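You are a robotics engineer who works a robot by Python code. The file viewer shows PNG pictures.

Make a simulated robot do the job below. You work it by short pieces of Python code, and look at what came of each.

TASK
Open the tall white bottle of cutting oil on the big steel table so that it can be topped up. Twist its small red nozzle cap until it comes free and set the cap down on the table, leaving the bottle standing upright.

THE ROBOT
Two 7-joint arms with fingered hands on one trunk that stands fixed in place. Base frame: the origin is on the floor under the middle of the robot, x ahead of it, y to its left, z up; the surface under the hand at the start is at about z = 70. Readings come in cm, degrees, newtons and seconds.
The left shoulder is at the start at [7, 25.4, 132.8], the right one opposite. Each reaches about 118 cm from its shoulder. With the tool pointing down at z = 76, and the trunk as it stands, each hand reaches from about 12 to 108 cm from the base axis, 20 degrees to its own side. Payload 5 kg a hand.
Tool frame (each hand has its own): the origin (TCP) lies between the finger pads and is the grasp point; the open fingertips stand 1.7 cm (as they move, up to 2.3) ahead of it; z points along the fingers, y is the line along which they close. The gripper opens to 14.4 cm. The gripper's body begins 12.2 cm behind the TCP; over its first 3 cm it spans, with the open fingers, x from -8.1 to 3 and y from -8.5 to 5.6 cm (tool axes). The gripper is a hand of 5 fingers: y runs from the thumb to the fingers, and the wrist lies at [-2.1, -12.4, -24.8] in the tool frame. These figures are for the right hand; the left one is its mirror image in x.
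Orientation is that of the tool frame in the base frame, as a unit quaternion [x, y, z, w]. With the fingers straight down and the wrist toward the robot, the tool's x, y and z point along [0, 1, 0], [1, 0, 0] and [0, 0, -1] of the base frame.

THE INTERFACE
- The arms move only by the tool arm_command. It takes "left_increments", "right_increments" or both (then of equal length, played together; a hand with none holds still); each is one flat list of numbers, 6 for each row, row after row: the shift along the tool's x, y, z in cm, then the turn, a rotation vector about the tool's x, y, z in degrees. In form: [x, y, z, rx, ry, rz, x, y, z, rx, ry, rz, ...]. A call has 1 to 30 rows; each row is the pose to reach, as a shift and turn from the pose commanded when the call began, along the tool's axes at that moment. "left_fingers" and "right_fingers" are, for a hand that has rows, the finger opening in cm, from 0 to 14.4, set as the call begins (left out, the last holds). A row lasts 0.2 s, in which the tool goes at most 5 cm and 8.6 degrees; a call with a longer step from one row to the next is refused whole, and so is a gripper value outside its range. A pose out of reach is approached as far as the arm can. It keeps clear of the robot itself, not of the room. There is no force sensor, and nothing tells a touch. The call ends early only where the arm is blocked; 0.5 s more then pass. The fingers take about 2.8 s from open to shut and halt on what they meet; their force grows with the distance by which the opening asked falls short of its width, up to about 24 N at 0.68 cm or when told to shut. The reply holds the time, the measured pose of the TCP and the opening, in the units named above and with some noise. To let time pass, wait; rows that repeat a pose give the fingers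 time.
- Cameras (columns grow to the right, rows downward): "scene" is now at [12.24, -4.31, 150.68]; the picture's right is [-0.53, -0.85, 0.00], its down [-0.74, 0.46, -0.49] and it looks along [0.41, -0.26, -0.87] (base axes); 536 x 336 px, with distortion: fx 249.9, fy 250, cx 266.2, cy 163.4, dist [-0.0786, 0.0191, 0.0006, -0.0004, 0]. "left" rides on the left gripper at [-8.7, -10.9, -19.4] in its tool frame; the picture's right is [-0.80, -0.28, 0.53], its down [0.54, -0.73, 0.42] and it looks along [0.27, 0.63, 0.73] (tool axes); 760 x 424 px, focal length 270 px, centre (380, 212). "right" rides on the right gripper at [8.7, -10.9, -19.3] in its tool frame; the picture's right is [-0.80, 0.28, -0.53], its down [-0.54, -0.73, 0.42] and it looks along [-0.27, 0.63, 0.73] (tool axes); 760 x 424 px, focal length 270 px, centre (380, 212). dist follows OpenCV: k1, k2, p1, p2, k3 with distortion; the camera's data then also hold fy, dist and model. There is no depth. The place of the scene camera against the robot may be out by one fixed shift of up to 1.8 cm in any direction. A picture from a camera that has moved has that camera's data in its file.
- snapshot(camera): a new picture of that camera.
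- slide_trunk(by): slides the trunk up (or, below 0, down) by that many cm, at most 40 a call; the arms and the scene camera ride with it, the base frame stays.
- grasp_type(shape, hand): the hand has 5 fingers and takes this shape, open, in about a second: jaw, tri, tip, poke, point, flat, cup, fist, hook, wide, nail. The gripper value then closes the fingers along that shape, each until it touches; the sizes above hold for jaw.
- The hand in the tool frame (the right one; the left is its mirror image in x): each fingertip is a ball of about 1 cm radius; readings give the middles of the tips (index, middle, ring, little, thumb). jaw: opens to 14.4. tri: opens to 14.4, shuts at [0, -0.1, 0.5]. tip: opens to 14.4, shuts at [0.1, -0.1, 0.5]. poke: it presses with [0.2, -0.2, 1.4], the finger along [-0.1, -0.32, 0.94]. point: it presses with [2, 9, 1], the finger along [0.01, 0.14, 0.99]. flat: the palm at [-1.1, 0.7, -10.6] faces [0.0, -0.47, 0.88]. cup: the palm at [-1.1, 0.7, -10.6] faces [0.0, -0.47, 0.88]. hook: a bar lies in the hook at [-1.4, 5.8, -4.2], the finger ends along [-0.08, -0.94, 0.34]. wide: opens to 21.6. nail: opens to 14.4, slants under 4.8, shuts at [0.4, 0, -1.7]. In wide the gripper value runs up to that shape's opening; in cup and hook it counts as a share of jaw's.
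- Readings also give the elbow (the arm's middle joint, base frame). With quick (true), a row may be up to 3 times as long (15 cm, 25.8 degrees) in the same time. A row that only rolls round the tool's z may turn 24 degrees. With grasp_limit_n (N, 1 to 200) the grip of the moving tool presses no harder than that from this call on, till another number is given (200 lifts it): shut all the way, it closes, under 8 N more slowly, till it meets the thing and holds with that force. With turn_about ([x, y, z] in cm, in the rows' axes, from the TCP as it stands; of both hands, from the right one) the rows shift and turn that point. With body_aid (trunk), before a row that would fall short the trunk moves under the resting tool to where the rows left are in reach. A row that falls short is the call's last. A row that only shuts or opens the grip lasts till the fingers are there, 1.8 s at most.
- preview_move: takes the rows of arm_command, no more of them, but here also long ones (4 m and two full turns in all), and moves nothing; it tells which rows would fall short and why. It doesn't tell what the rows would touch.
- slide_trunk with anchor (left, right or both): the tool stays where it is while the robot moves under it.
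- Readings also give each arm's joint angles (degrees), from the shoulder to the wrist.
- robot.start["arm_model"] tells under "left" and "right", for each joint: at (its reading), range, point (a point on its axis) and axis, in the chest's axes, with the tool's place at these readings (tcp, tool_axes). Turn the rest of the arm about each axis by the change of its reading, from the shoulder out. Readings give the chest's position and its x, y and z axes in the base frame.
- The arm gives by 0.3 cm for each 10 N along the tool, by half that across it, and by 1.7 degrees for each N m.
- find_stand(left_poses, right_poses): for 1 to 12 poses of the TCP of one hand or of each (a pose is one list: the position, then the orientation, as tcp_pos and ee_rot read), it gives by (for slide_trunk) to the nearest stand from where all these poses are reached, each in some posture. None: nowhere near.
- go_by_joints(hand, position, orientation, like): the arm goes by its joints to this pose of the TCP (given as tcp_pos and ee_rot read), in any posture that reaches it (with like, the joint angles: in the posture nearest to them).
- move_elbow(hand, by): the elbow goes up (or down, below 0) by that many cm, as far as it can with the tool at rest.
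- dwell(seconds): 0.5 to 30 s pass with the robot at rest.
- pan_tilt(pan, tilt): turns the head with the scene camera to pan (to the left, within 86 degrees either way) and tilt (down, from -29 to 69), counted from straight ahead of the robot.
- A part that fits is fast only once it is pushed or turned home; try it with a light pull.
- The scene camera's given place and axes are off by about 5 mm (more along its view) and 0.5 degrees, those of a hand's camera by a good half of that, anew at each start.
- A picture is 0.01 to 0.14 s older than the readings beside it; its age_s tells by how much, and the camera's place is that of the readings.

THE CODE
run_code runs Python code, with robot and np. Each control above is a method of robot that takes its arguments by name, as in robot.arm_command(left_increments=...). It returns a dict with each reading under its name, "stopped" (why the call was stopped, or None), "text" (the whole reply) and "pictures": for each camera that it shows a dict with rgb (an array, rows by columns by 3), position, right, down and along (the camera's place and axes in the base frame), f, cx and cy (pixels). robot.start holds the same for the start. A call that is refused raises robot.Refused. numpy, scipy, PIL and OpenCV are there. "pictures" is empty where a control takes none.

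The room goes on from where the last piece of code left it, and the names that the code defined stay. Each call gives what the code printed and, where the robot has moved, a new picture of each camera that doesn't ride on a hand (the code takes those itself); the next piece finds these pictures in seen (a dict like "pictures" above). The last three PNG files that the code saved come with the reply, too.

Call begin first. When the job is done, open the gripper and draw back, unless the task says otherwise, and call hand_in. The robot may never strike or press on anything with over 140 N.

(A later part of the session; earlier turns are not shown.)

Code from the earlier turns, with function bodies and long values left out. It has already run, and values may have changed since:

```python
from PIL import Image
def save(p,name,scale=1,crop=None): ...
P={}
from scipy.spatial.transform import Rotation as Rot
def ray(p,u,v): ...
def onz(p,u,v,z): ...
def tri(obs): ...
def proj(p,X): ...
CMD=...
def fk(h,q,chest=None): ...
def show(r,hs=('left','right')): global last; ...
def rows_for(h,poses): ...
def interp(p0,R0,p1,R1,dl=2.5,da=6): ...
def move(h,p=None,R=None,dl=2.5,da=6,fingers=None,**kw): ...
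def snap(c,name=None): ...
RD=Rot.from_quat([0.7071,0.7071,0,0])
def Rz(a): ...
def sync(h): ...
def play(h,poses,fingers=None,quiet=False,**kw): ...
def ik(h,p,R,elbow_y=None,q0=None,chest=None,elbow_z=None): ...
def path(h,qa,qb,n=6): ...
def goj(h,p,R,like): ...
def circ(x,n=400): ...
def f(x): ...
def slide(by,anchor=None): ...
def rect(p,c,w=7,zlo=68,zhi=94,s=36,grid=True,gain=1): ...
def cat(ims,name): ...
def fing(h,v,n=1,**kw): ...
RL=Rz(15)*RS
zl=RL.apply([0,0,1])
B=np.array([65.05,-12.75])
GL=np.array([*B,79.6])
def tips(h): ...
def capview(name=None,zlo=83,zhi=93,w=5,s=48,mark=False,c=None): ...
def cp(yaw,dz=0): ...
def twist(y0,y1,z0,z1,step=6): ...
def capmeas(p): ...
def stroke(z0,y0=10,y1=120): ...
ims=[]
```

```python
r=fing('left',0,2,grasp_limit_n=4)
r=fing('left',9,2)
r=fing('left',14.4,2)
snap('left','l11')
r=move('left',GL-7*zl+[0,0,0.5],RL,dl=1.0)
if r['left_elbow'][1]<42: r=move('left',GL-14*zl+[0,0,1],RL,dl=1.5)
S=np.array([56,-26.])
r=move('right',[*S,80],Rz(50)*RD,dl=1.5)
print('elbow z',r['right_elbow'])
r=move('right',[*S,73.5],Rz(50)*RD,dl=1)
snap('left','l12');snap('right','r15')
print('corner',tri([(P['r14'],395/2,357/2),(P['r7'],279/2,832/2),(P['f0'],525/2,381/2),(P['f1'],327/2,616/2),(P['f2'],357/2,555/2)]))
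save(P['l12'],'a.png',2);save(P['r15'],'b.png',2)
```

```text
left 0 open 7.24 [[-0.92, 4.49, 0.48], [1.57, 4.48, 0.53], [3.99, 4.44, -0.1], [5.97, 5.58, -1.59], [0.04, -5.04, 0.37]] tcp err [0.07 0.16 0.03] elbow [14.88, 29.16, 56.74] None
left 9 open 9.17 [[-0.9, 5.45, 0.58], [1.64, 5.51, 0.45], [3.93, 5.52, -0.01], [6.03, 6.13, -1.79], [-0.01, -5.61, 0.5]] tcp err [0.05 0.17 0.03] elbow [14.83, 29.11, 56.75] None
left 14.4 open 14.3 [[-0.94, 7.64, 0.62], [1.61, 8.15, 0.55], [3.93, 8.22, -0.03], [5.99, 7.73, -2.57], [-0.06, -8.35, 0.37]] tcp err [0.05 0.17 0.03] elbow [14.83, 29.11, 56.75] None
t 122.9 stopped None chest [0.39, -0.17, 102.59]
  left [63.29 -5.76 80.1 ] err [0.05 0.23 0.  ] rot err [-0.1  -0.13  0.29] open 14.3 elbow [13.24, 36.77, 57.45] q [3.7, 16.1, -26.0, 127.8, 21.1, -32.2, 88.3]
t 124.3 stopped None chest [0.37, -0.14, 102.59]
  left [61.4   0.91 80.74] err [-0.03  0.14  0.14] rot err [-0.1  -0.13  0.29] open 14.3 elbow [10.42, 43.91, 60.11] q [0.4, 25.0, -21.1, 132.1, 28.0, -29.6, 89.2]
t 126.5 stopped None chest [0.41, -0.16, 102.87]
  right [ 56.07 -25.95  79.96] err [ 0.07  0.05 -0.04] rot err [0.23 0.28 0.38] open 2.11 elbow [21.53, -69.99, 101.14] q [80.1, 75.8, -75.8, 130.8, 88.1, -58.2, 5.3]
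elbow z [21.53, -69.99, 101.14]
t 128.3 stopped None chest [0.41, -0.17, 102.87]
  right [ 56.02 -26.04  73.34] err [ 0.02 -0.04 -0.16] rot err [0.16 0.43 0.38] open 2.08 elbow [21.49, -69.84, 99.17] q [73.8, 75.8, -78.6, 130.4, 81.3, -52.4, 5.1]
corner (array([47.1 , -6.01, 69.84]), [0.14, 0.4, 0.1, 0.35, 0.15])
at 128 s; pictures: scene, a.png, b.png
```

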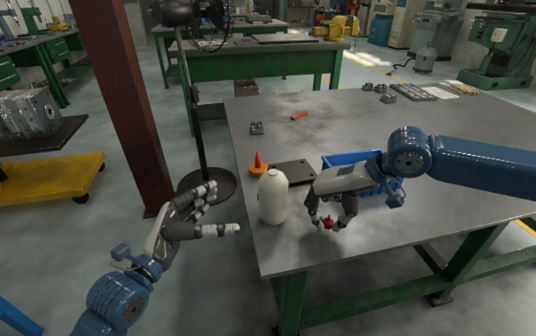

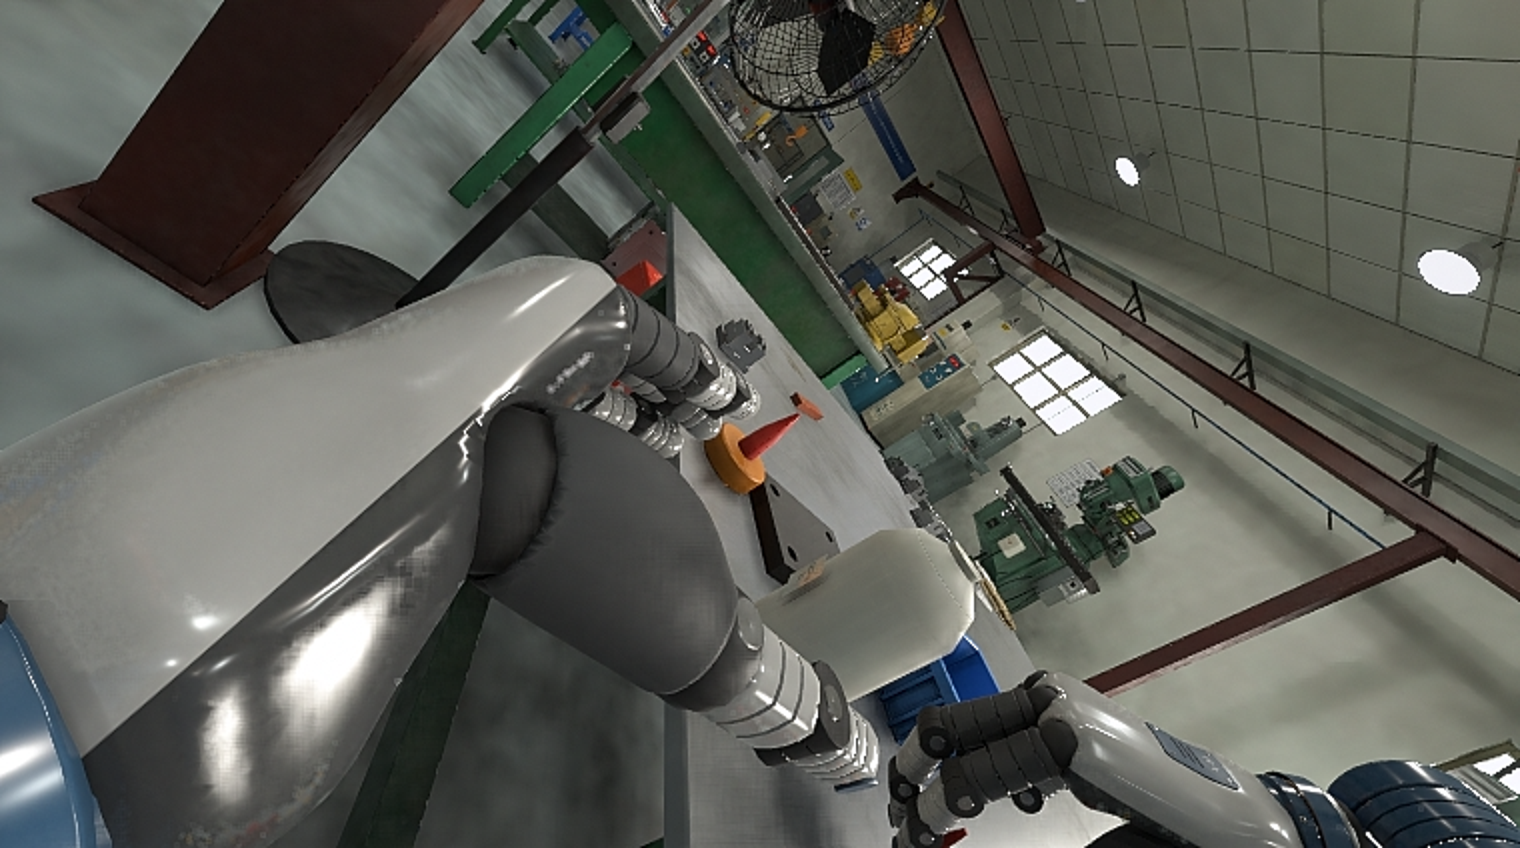

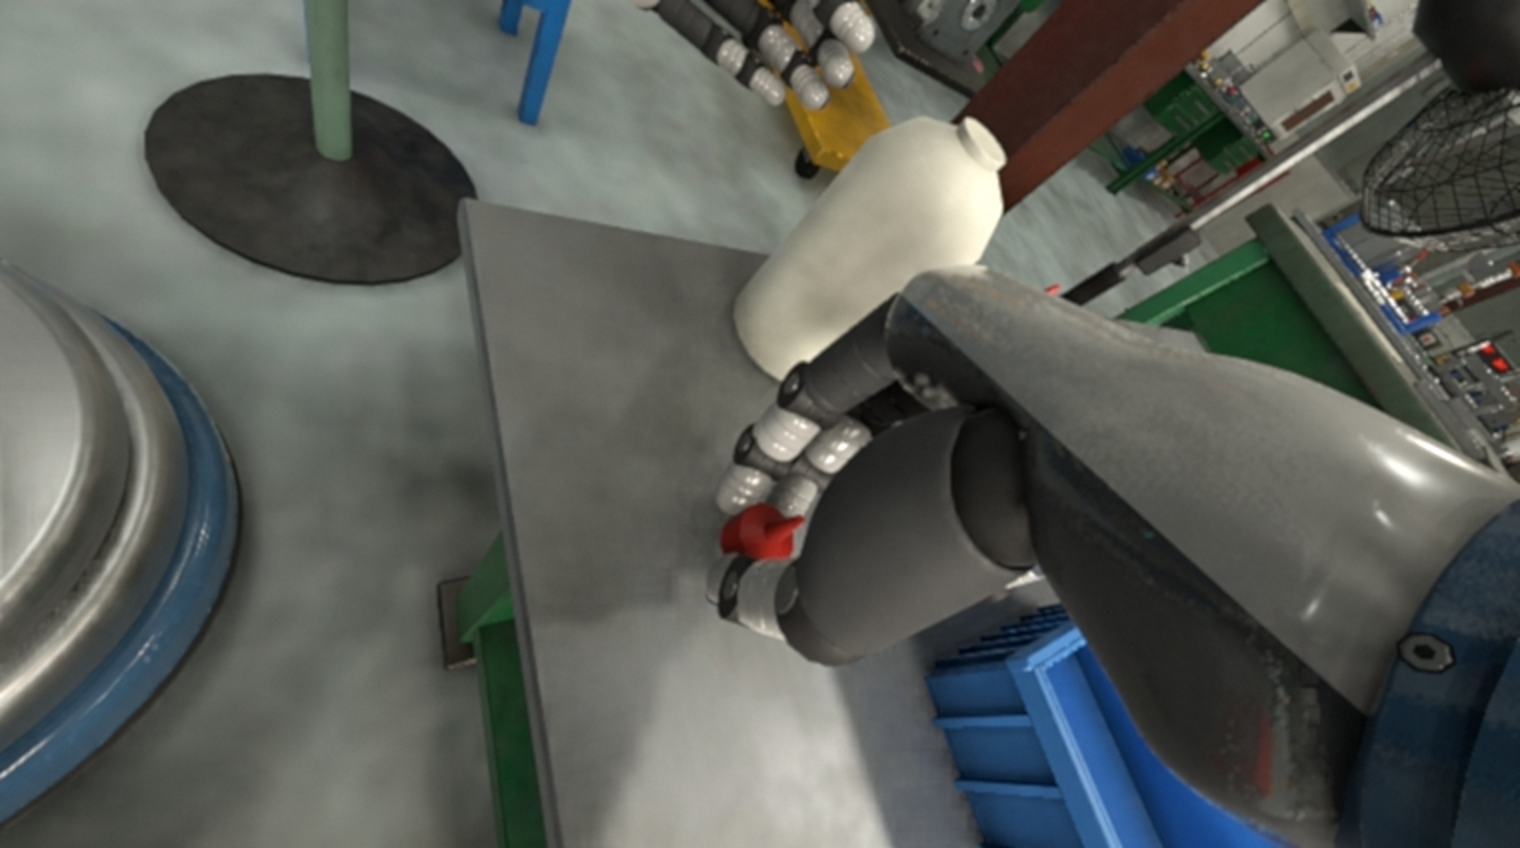

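```python
for z in (72.4,72.0,71.75,71.5,71.3,71.1):
    r=move('right',[*S,z],Rz(50)*RD,dl=0.4,quiet=True)
    e=r['right_tcp_pos'][2]-z
    print(z,r['right_tcp_pos'],round(e,2),np.degrees((Rot.from_quat(r['right_ee_rot'])*CMD['right'][1].inv()).as_rotvec()),r['right_opening'],[r['right_fingertips'][i] for i in (0,1,4)],r['stopped'])
    if e>0.15 or r['stopped']: break
snap('right','r16');snap('scene','s8')
cat([Image.fromarray(P['r16']['rgb']).crop((320,210,440,330)).resize((600,600),Image.BICUBIC),Image.fromarray(P['s8']['rgb']).crop((295,190,370,265)).resize((600,600),Image.BICUBIC)],'a.png')
```

```text
72.4 [55.98, -25.99, 72.29] -0.11 [0.16 0.43 0.38] 2.08 [[1.17, 1.71, 0.48], [-1.25, 2.23, 0.6], [-0.04, -2.2, 0.4]] None
72.0 [55.96, -25.91, 71.92] -0.08 [0.12 0.32 0.38] 2.08 [[1.17, 1.71, 0.48], [-1.25, 2.23, 0.6], [-0.04, -2.2, 0.4]] None
71.75 [55.92, -25.97, 71.87] 0.12 [0.12 0.32 0.38] 2.08 [[1.17, 1.71, 0.48], [-1.25, 2.23, 0.6], [-0.04, -2.2, 0.4]] None
71.5 [55.88, -26.06, 71.74] 0.24 [0.01 0.36 0.38] 2.01 [[1.17, 1.71, 0.48], [-1.17, 2.22, 0.65], [-0.04, -2.2, 0.4]] None
at 131 s; pictures: scene, a.png
```

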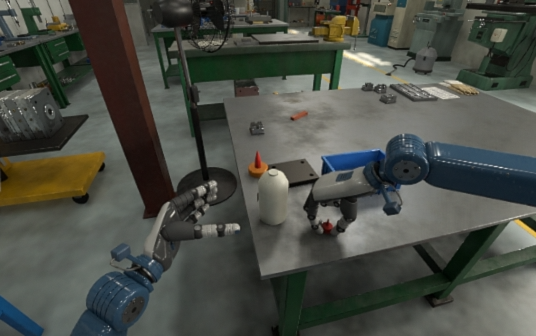

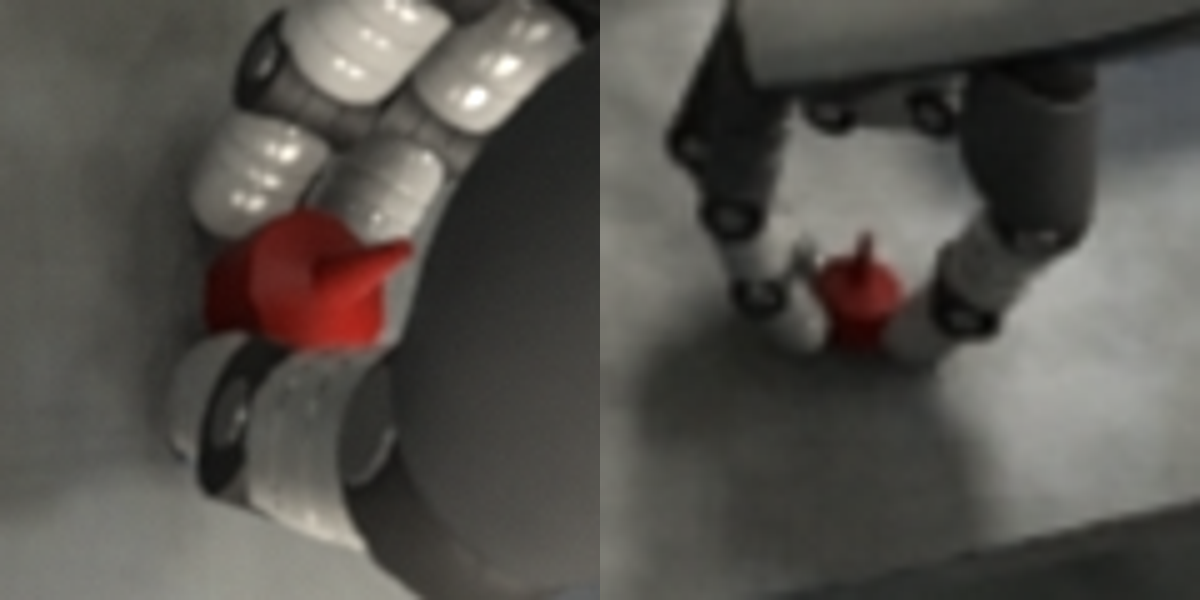

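```python
for z in (71.3,71.15):
    r=move('right',[*S,z],Rz(50)*RD,dl=0.4,quiet=True)
    e=r['right_tcp_pos'][2]-z
    print(z,r['right_tcp_pos'],round(e,2),np.degrees((Rot.from_quat(r['right_ee_rot'])*CMD['right'][1].inv()).as_rotvec()),r['right_opening'],[r['right_fingertips'][i] for i in (0,1,4)],r['stopped'],r['chest position'])
    if e>0.33 or r['stopped']: break
```

```text
71.3 [55.92, -26.1, 71.69] 0.39 [0.01 0.36 0.38] 1.98 [[1.17, 1.71, 0.48], [-1.17, 2.22, 0.65], [0.12, -2.19, 0.42]] None [0.31, -0.17, 102.74]
at 132 s; pictures: scene
```

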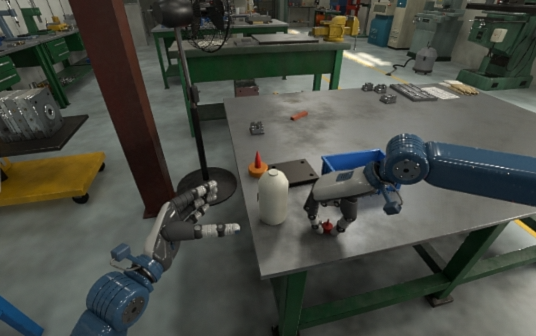

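```python
r=move('right',[*S,71.65],Rz(50)*RD,dl=0.4,quiet=True)
r=fing('right',0,2,grasp_limit_n=2)
r=fing('right',3.2,3)
r=fing('right',5.5,2)
snap('right','r17')
cat([Image.fromarray(P['r17']['rgb']).crop((320,210,440,330)).resize((600,600),Image.BICUBIC),Image.fromarray(snap('scene')['rgb']).crop((295,190,370,265)).resize((600,600),Image.BICUBIC)],'a.png')
```

```text
right 0 open 1.99 [[1.3, 1.63, 0.62], [-1.35, 2.18, 0.56], [-3.5, -0.7, -8.96], [-5.23, -0.97, -9.61], [0.04, -2.36, 0.37]] tcp err [-0.13 -0.06  0.07] elbow [21.34, -69.8, 98.85] None
right 3.2 open 3.2 [[1.3, 2.52, 0.65], [-1.22, 2.69, 0.67], [-3.43, -0.85, -8.3], [-5.19, -1.06, -9.12], [0.09, -2.68, 0.33]] tcp err [-0.1  -0.12  0.18] elbow [21.34, -69.8, 98.85] None
right 5.5 open 5.42 [[1.3, 3.76, 0.57], [-1.22, 3.68, 0.54], [-3.52, -0.85, -8.08], [-5.06, -1.11, -8.92], [-0.01, -3.8, 0.45]] tcp err [-0.09 -0.12  0.14] elbow [21.34, -69.8, 98.85] None
at 137 s; pictures: scene, a.png
```

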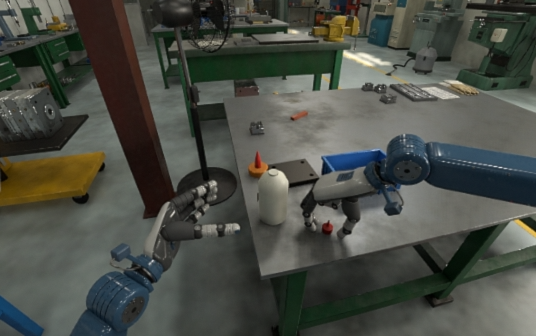

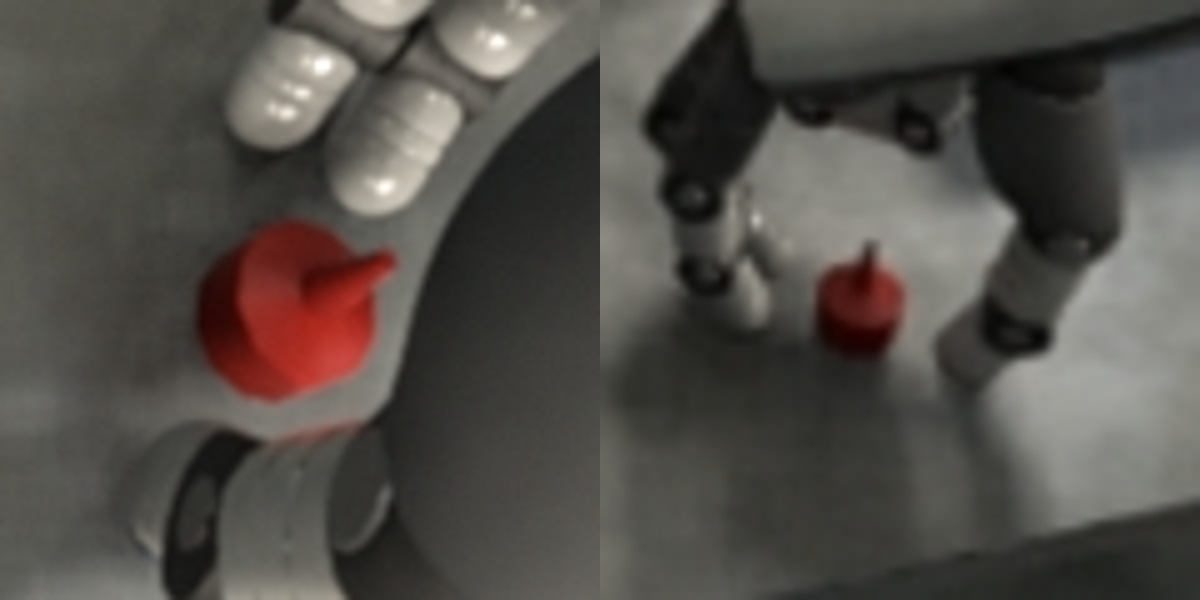

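```python
r=move('right',[*S,80],Rz(50)*RD,dl=1)
r=move('right',[58,-33,100],Rz(60)*RD,dl=2)
r=fing('right',14.4,2,grasp_limit_n=200)
r=robot.dwell(seconds=2);show(r)
snap('right','r18');snap('left','l13');snap('scene','s9')
save(P['r18'],'a.png',2)
cat([Image.fromarray(P[k]['rgb']).crop((215,90,425,290)).resize((735,700),Image.BICUBIC) for k in ('s6','s9')],'b.png')
cat([rect(P[k],B,w=6,zlo=68,zhi=92,s=32) for k in('l4','l13','r18')],'c.png')
```

```text
t 139.3 stopped None chest [0.34, -0.09, 102.66]
  right [ 56.06 -26.27  79.81] err [ 0.06 -0.27 -0.19] rot err [0.26 0.39 0.27] open 5.5 elbow [21.68, -69.77, 101.1] q [80.4, 75.9, -76.1, 130.6, 88.3, -58.0, 4.9]
t 142.0 stopped None chest [0.44, -0.12, 103.01]
  right [ 58.01 -33.09  99.85] err [ 0.01 -0.09 -0.15] rot err [0.25 0.05 0.34] open 5.5 elbow [23.4, -69.27, 105.59] q [92.9, 73.5, -64.1, 114.4, 113.3, -79.6, -14.7]
right 14.4 open 13.99 [[1.22, 8.15, 0.5], [-1.24, 8.09, 0.59], [-3.56, -1.03, -7.89], [-5.15, -1.21, -8.73], [0.05, -8.3, 0.26]] tcp err [ 0.01 -0.1  -0.18] elbow [23.4, -69.27, 105.59] None
t 145.9 stopped None chest [0.45, -0.13, 103.0]
  left [61.27  0.89 80.66] err [-0.16  0.12  0.06] rot err [-0.1  -0.13  0.29] open 14.3 elbow [10.27, 44.2, 60.18] q [0.3, 25.5, -21.6, 131.8, 27.4, -28.8, 89.9]
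  right [ 58.01 -33.1   99.82] err [ 0.01 -0.1  -0.18] rot err [0.25 0.05 0.34] open 13.96 elbow [23.4, -69.27, 105.59] q [92.9, 73.5, -64.1, 114.4, 113.3, -79.7, -14.6]
at 146 s; pictures: scene, a.png, b.png, c.png
```

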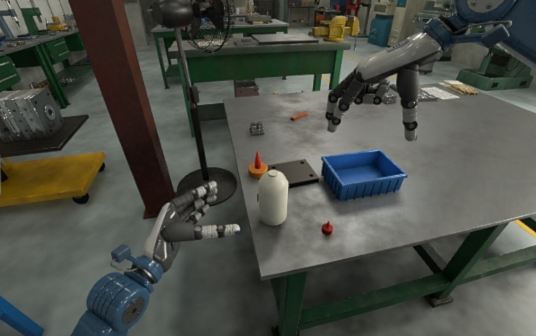

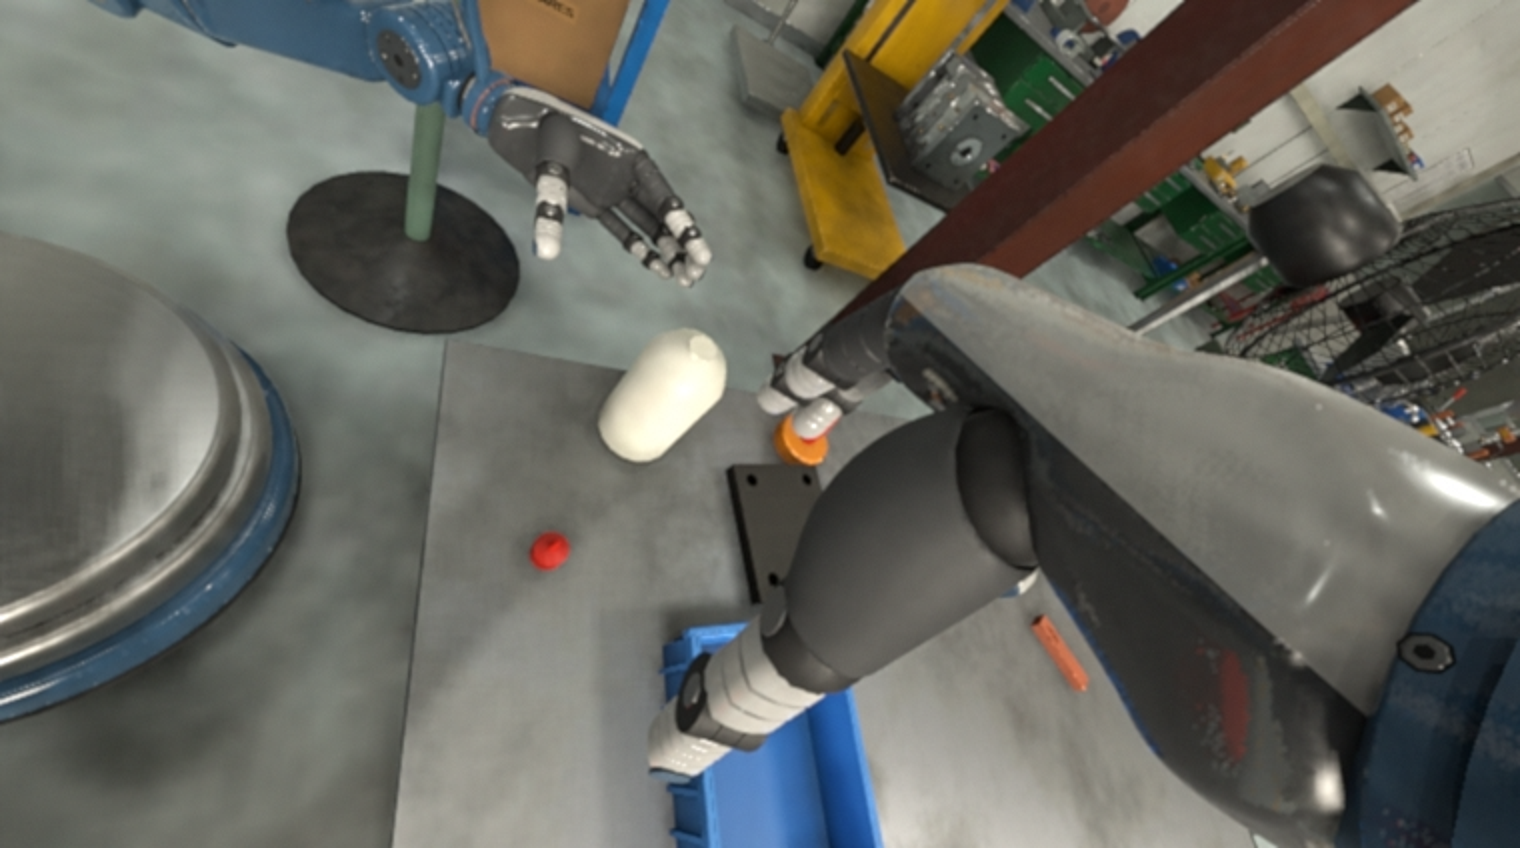

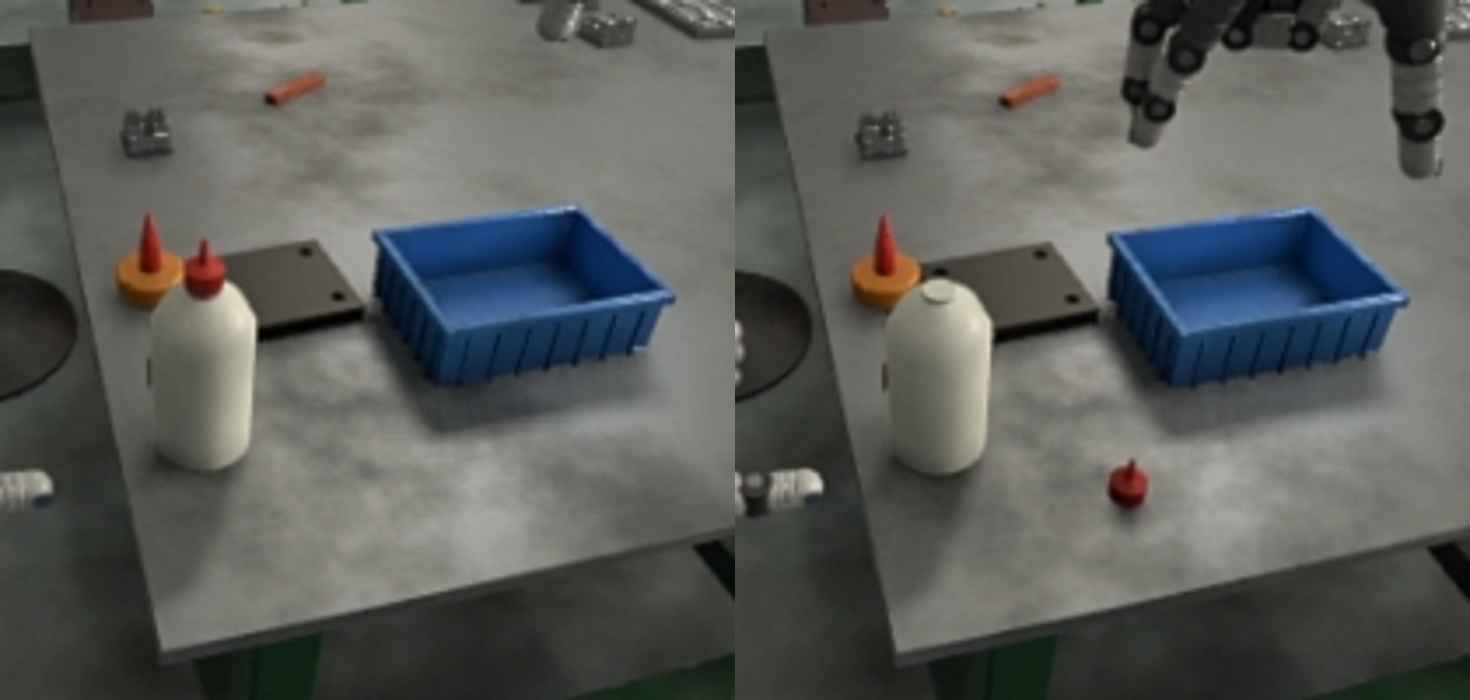

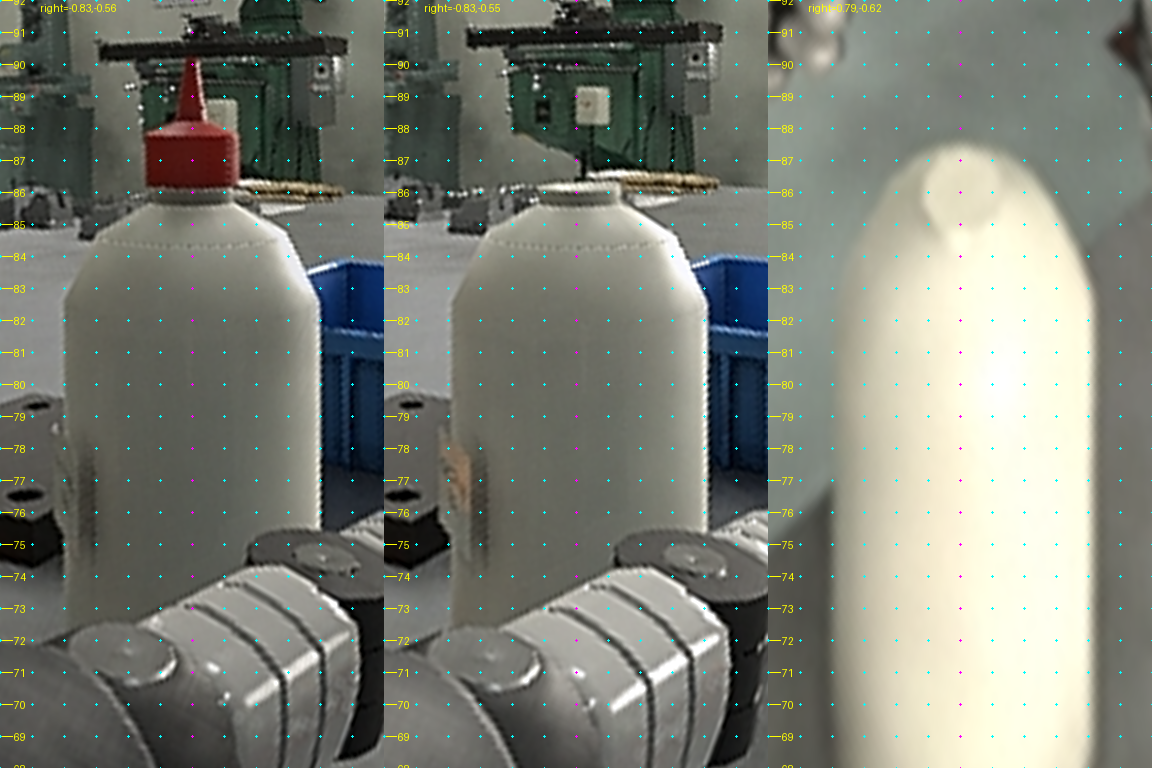

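Request:
hand_in()

```text
Handed in.
```

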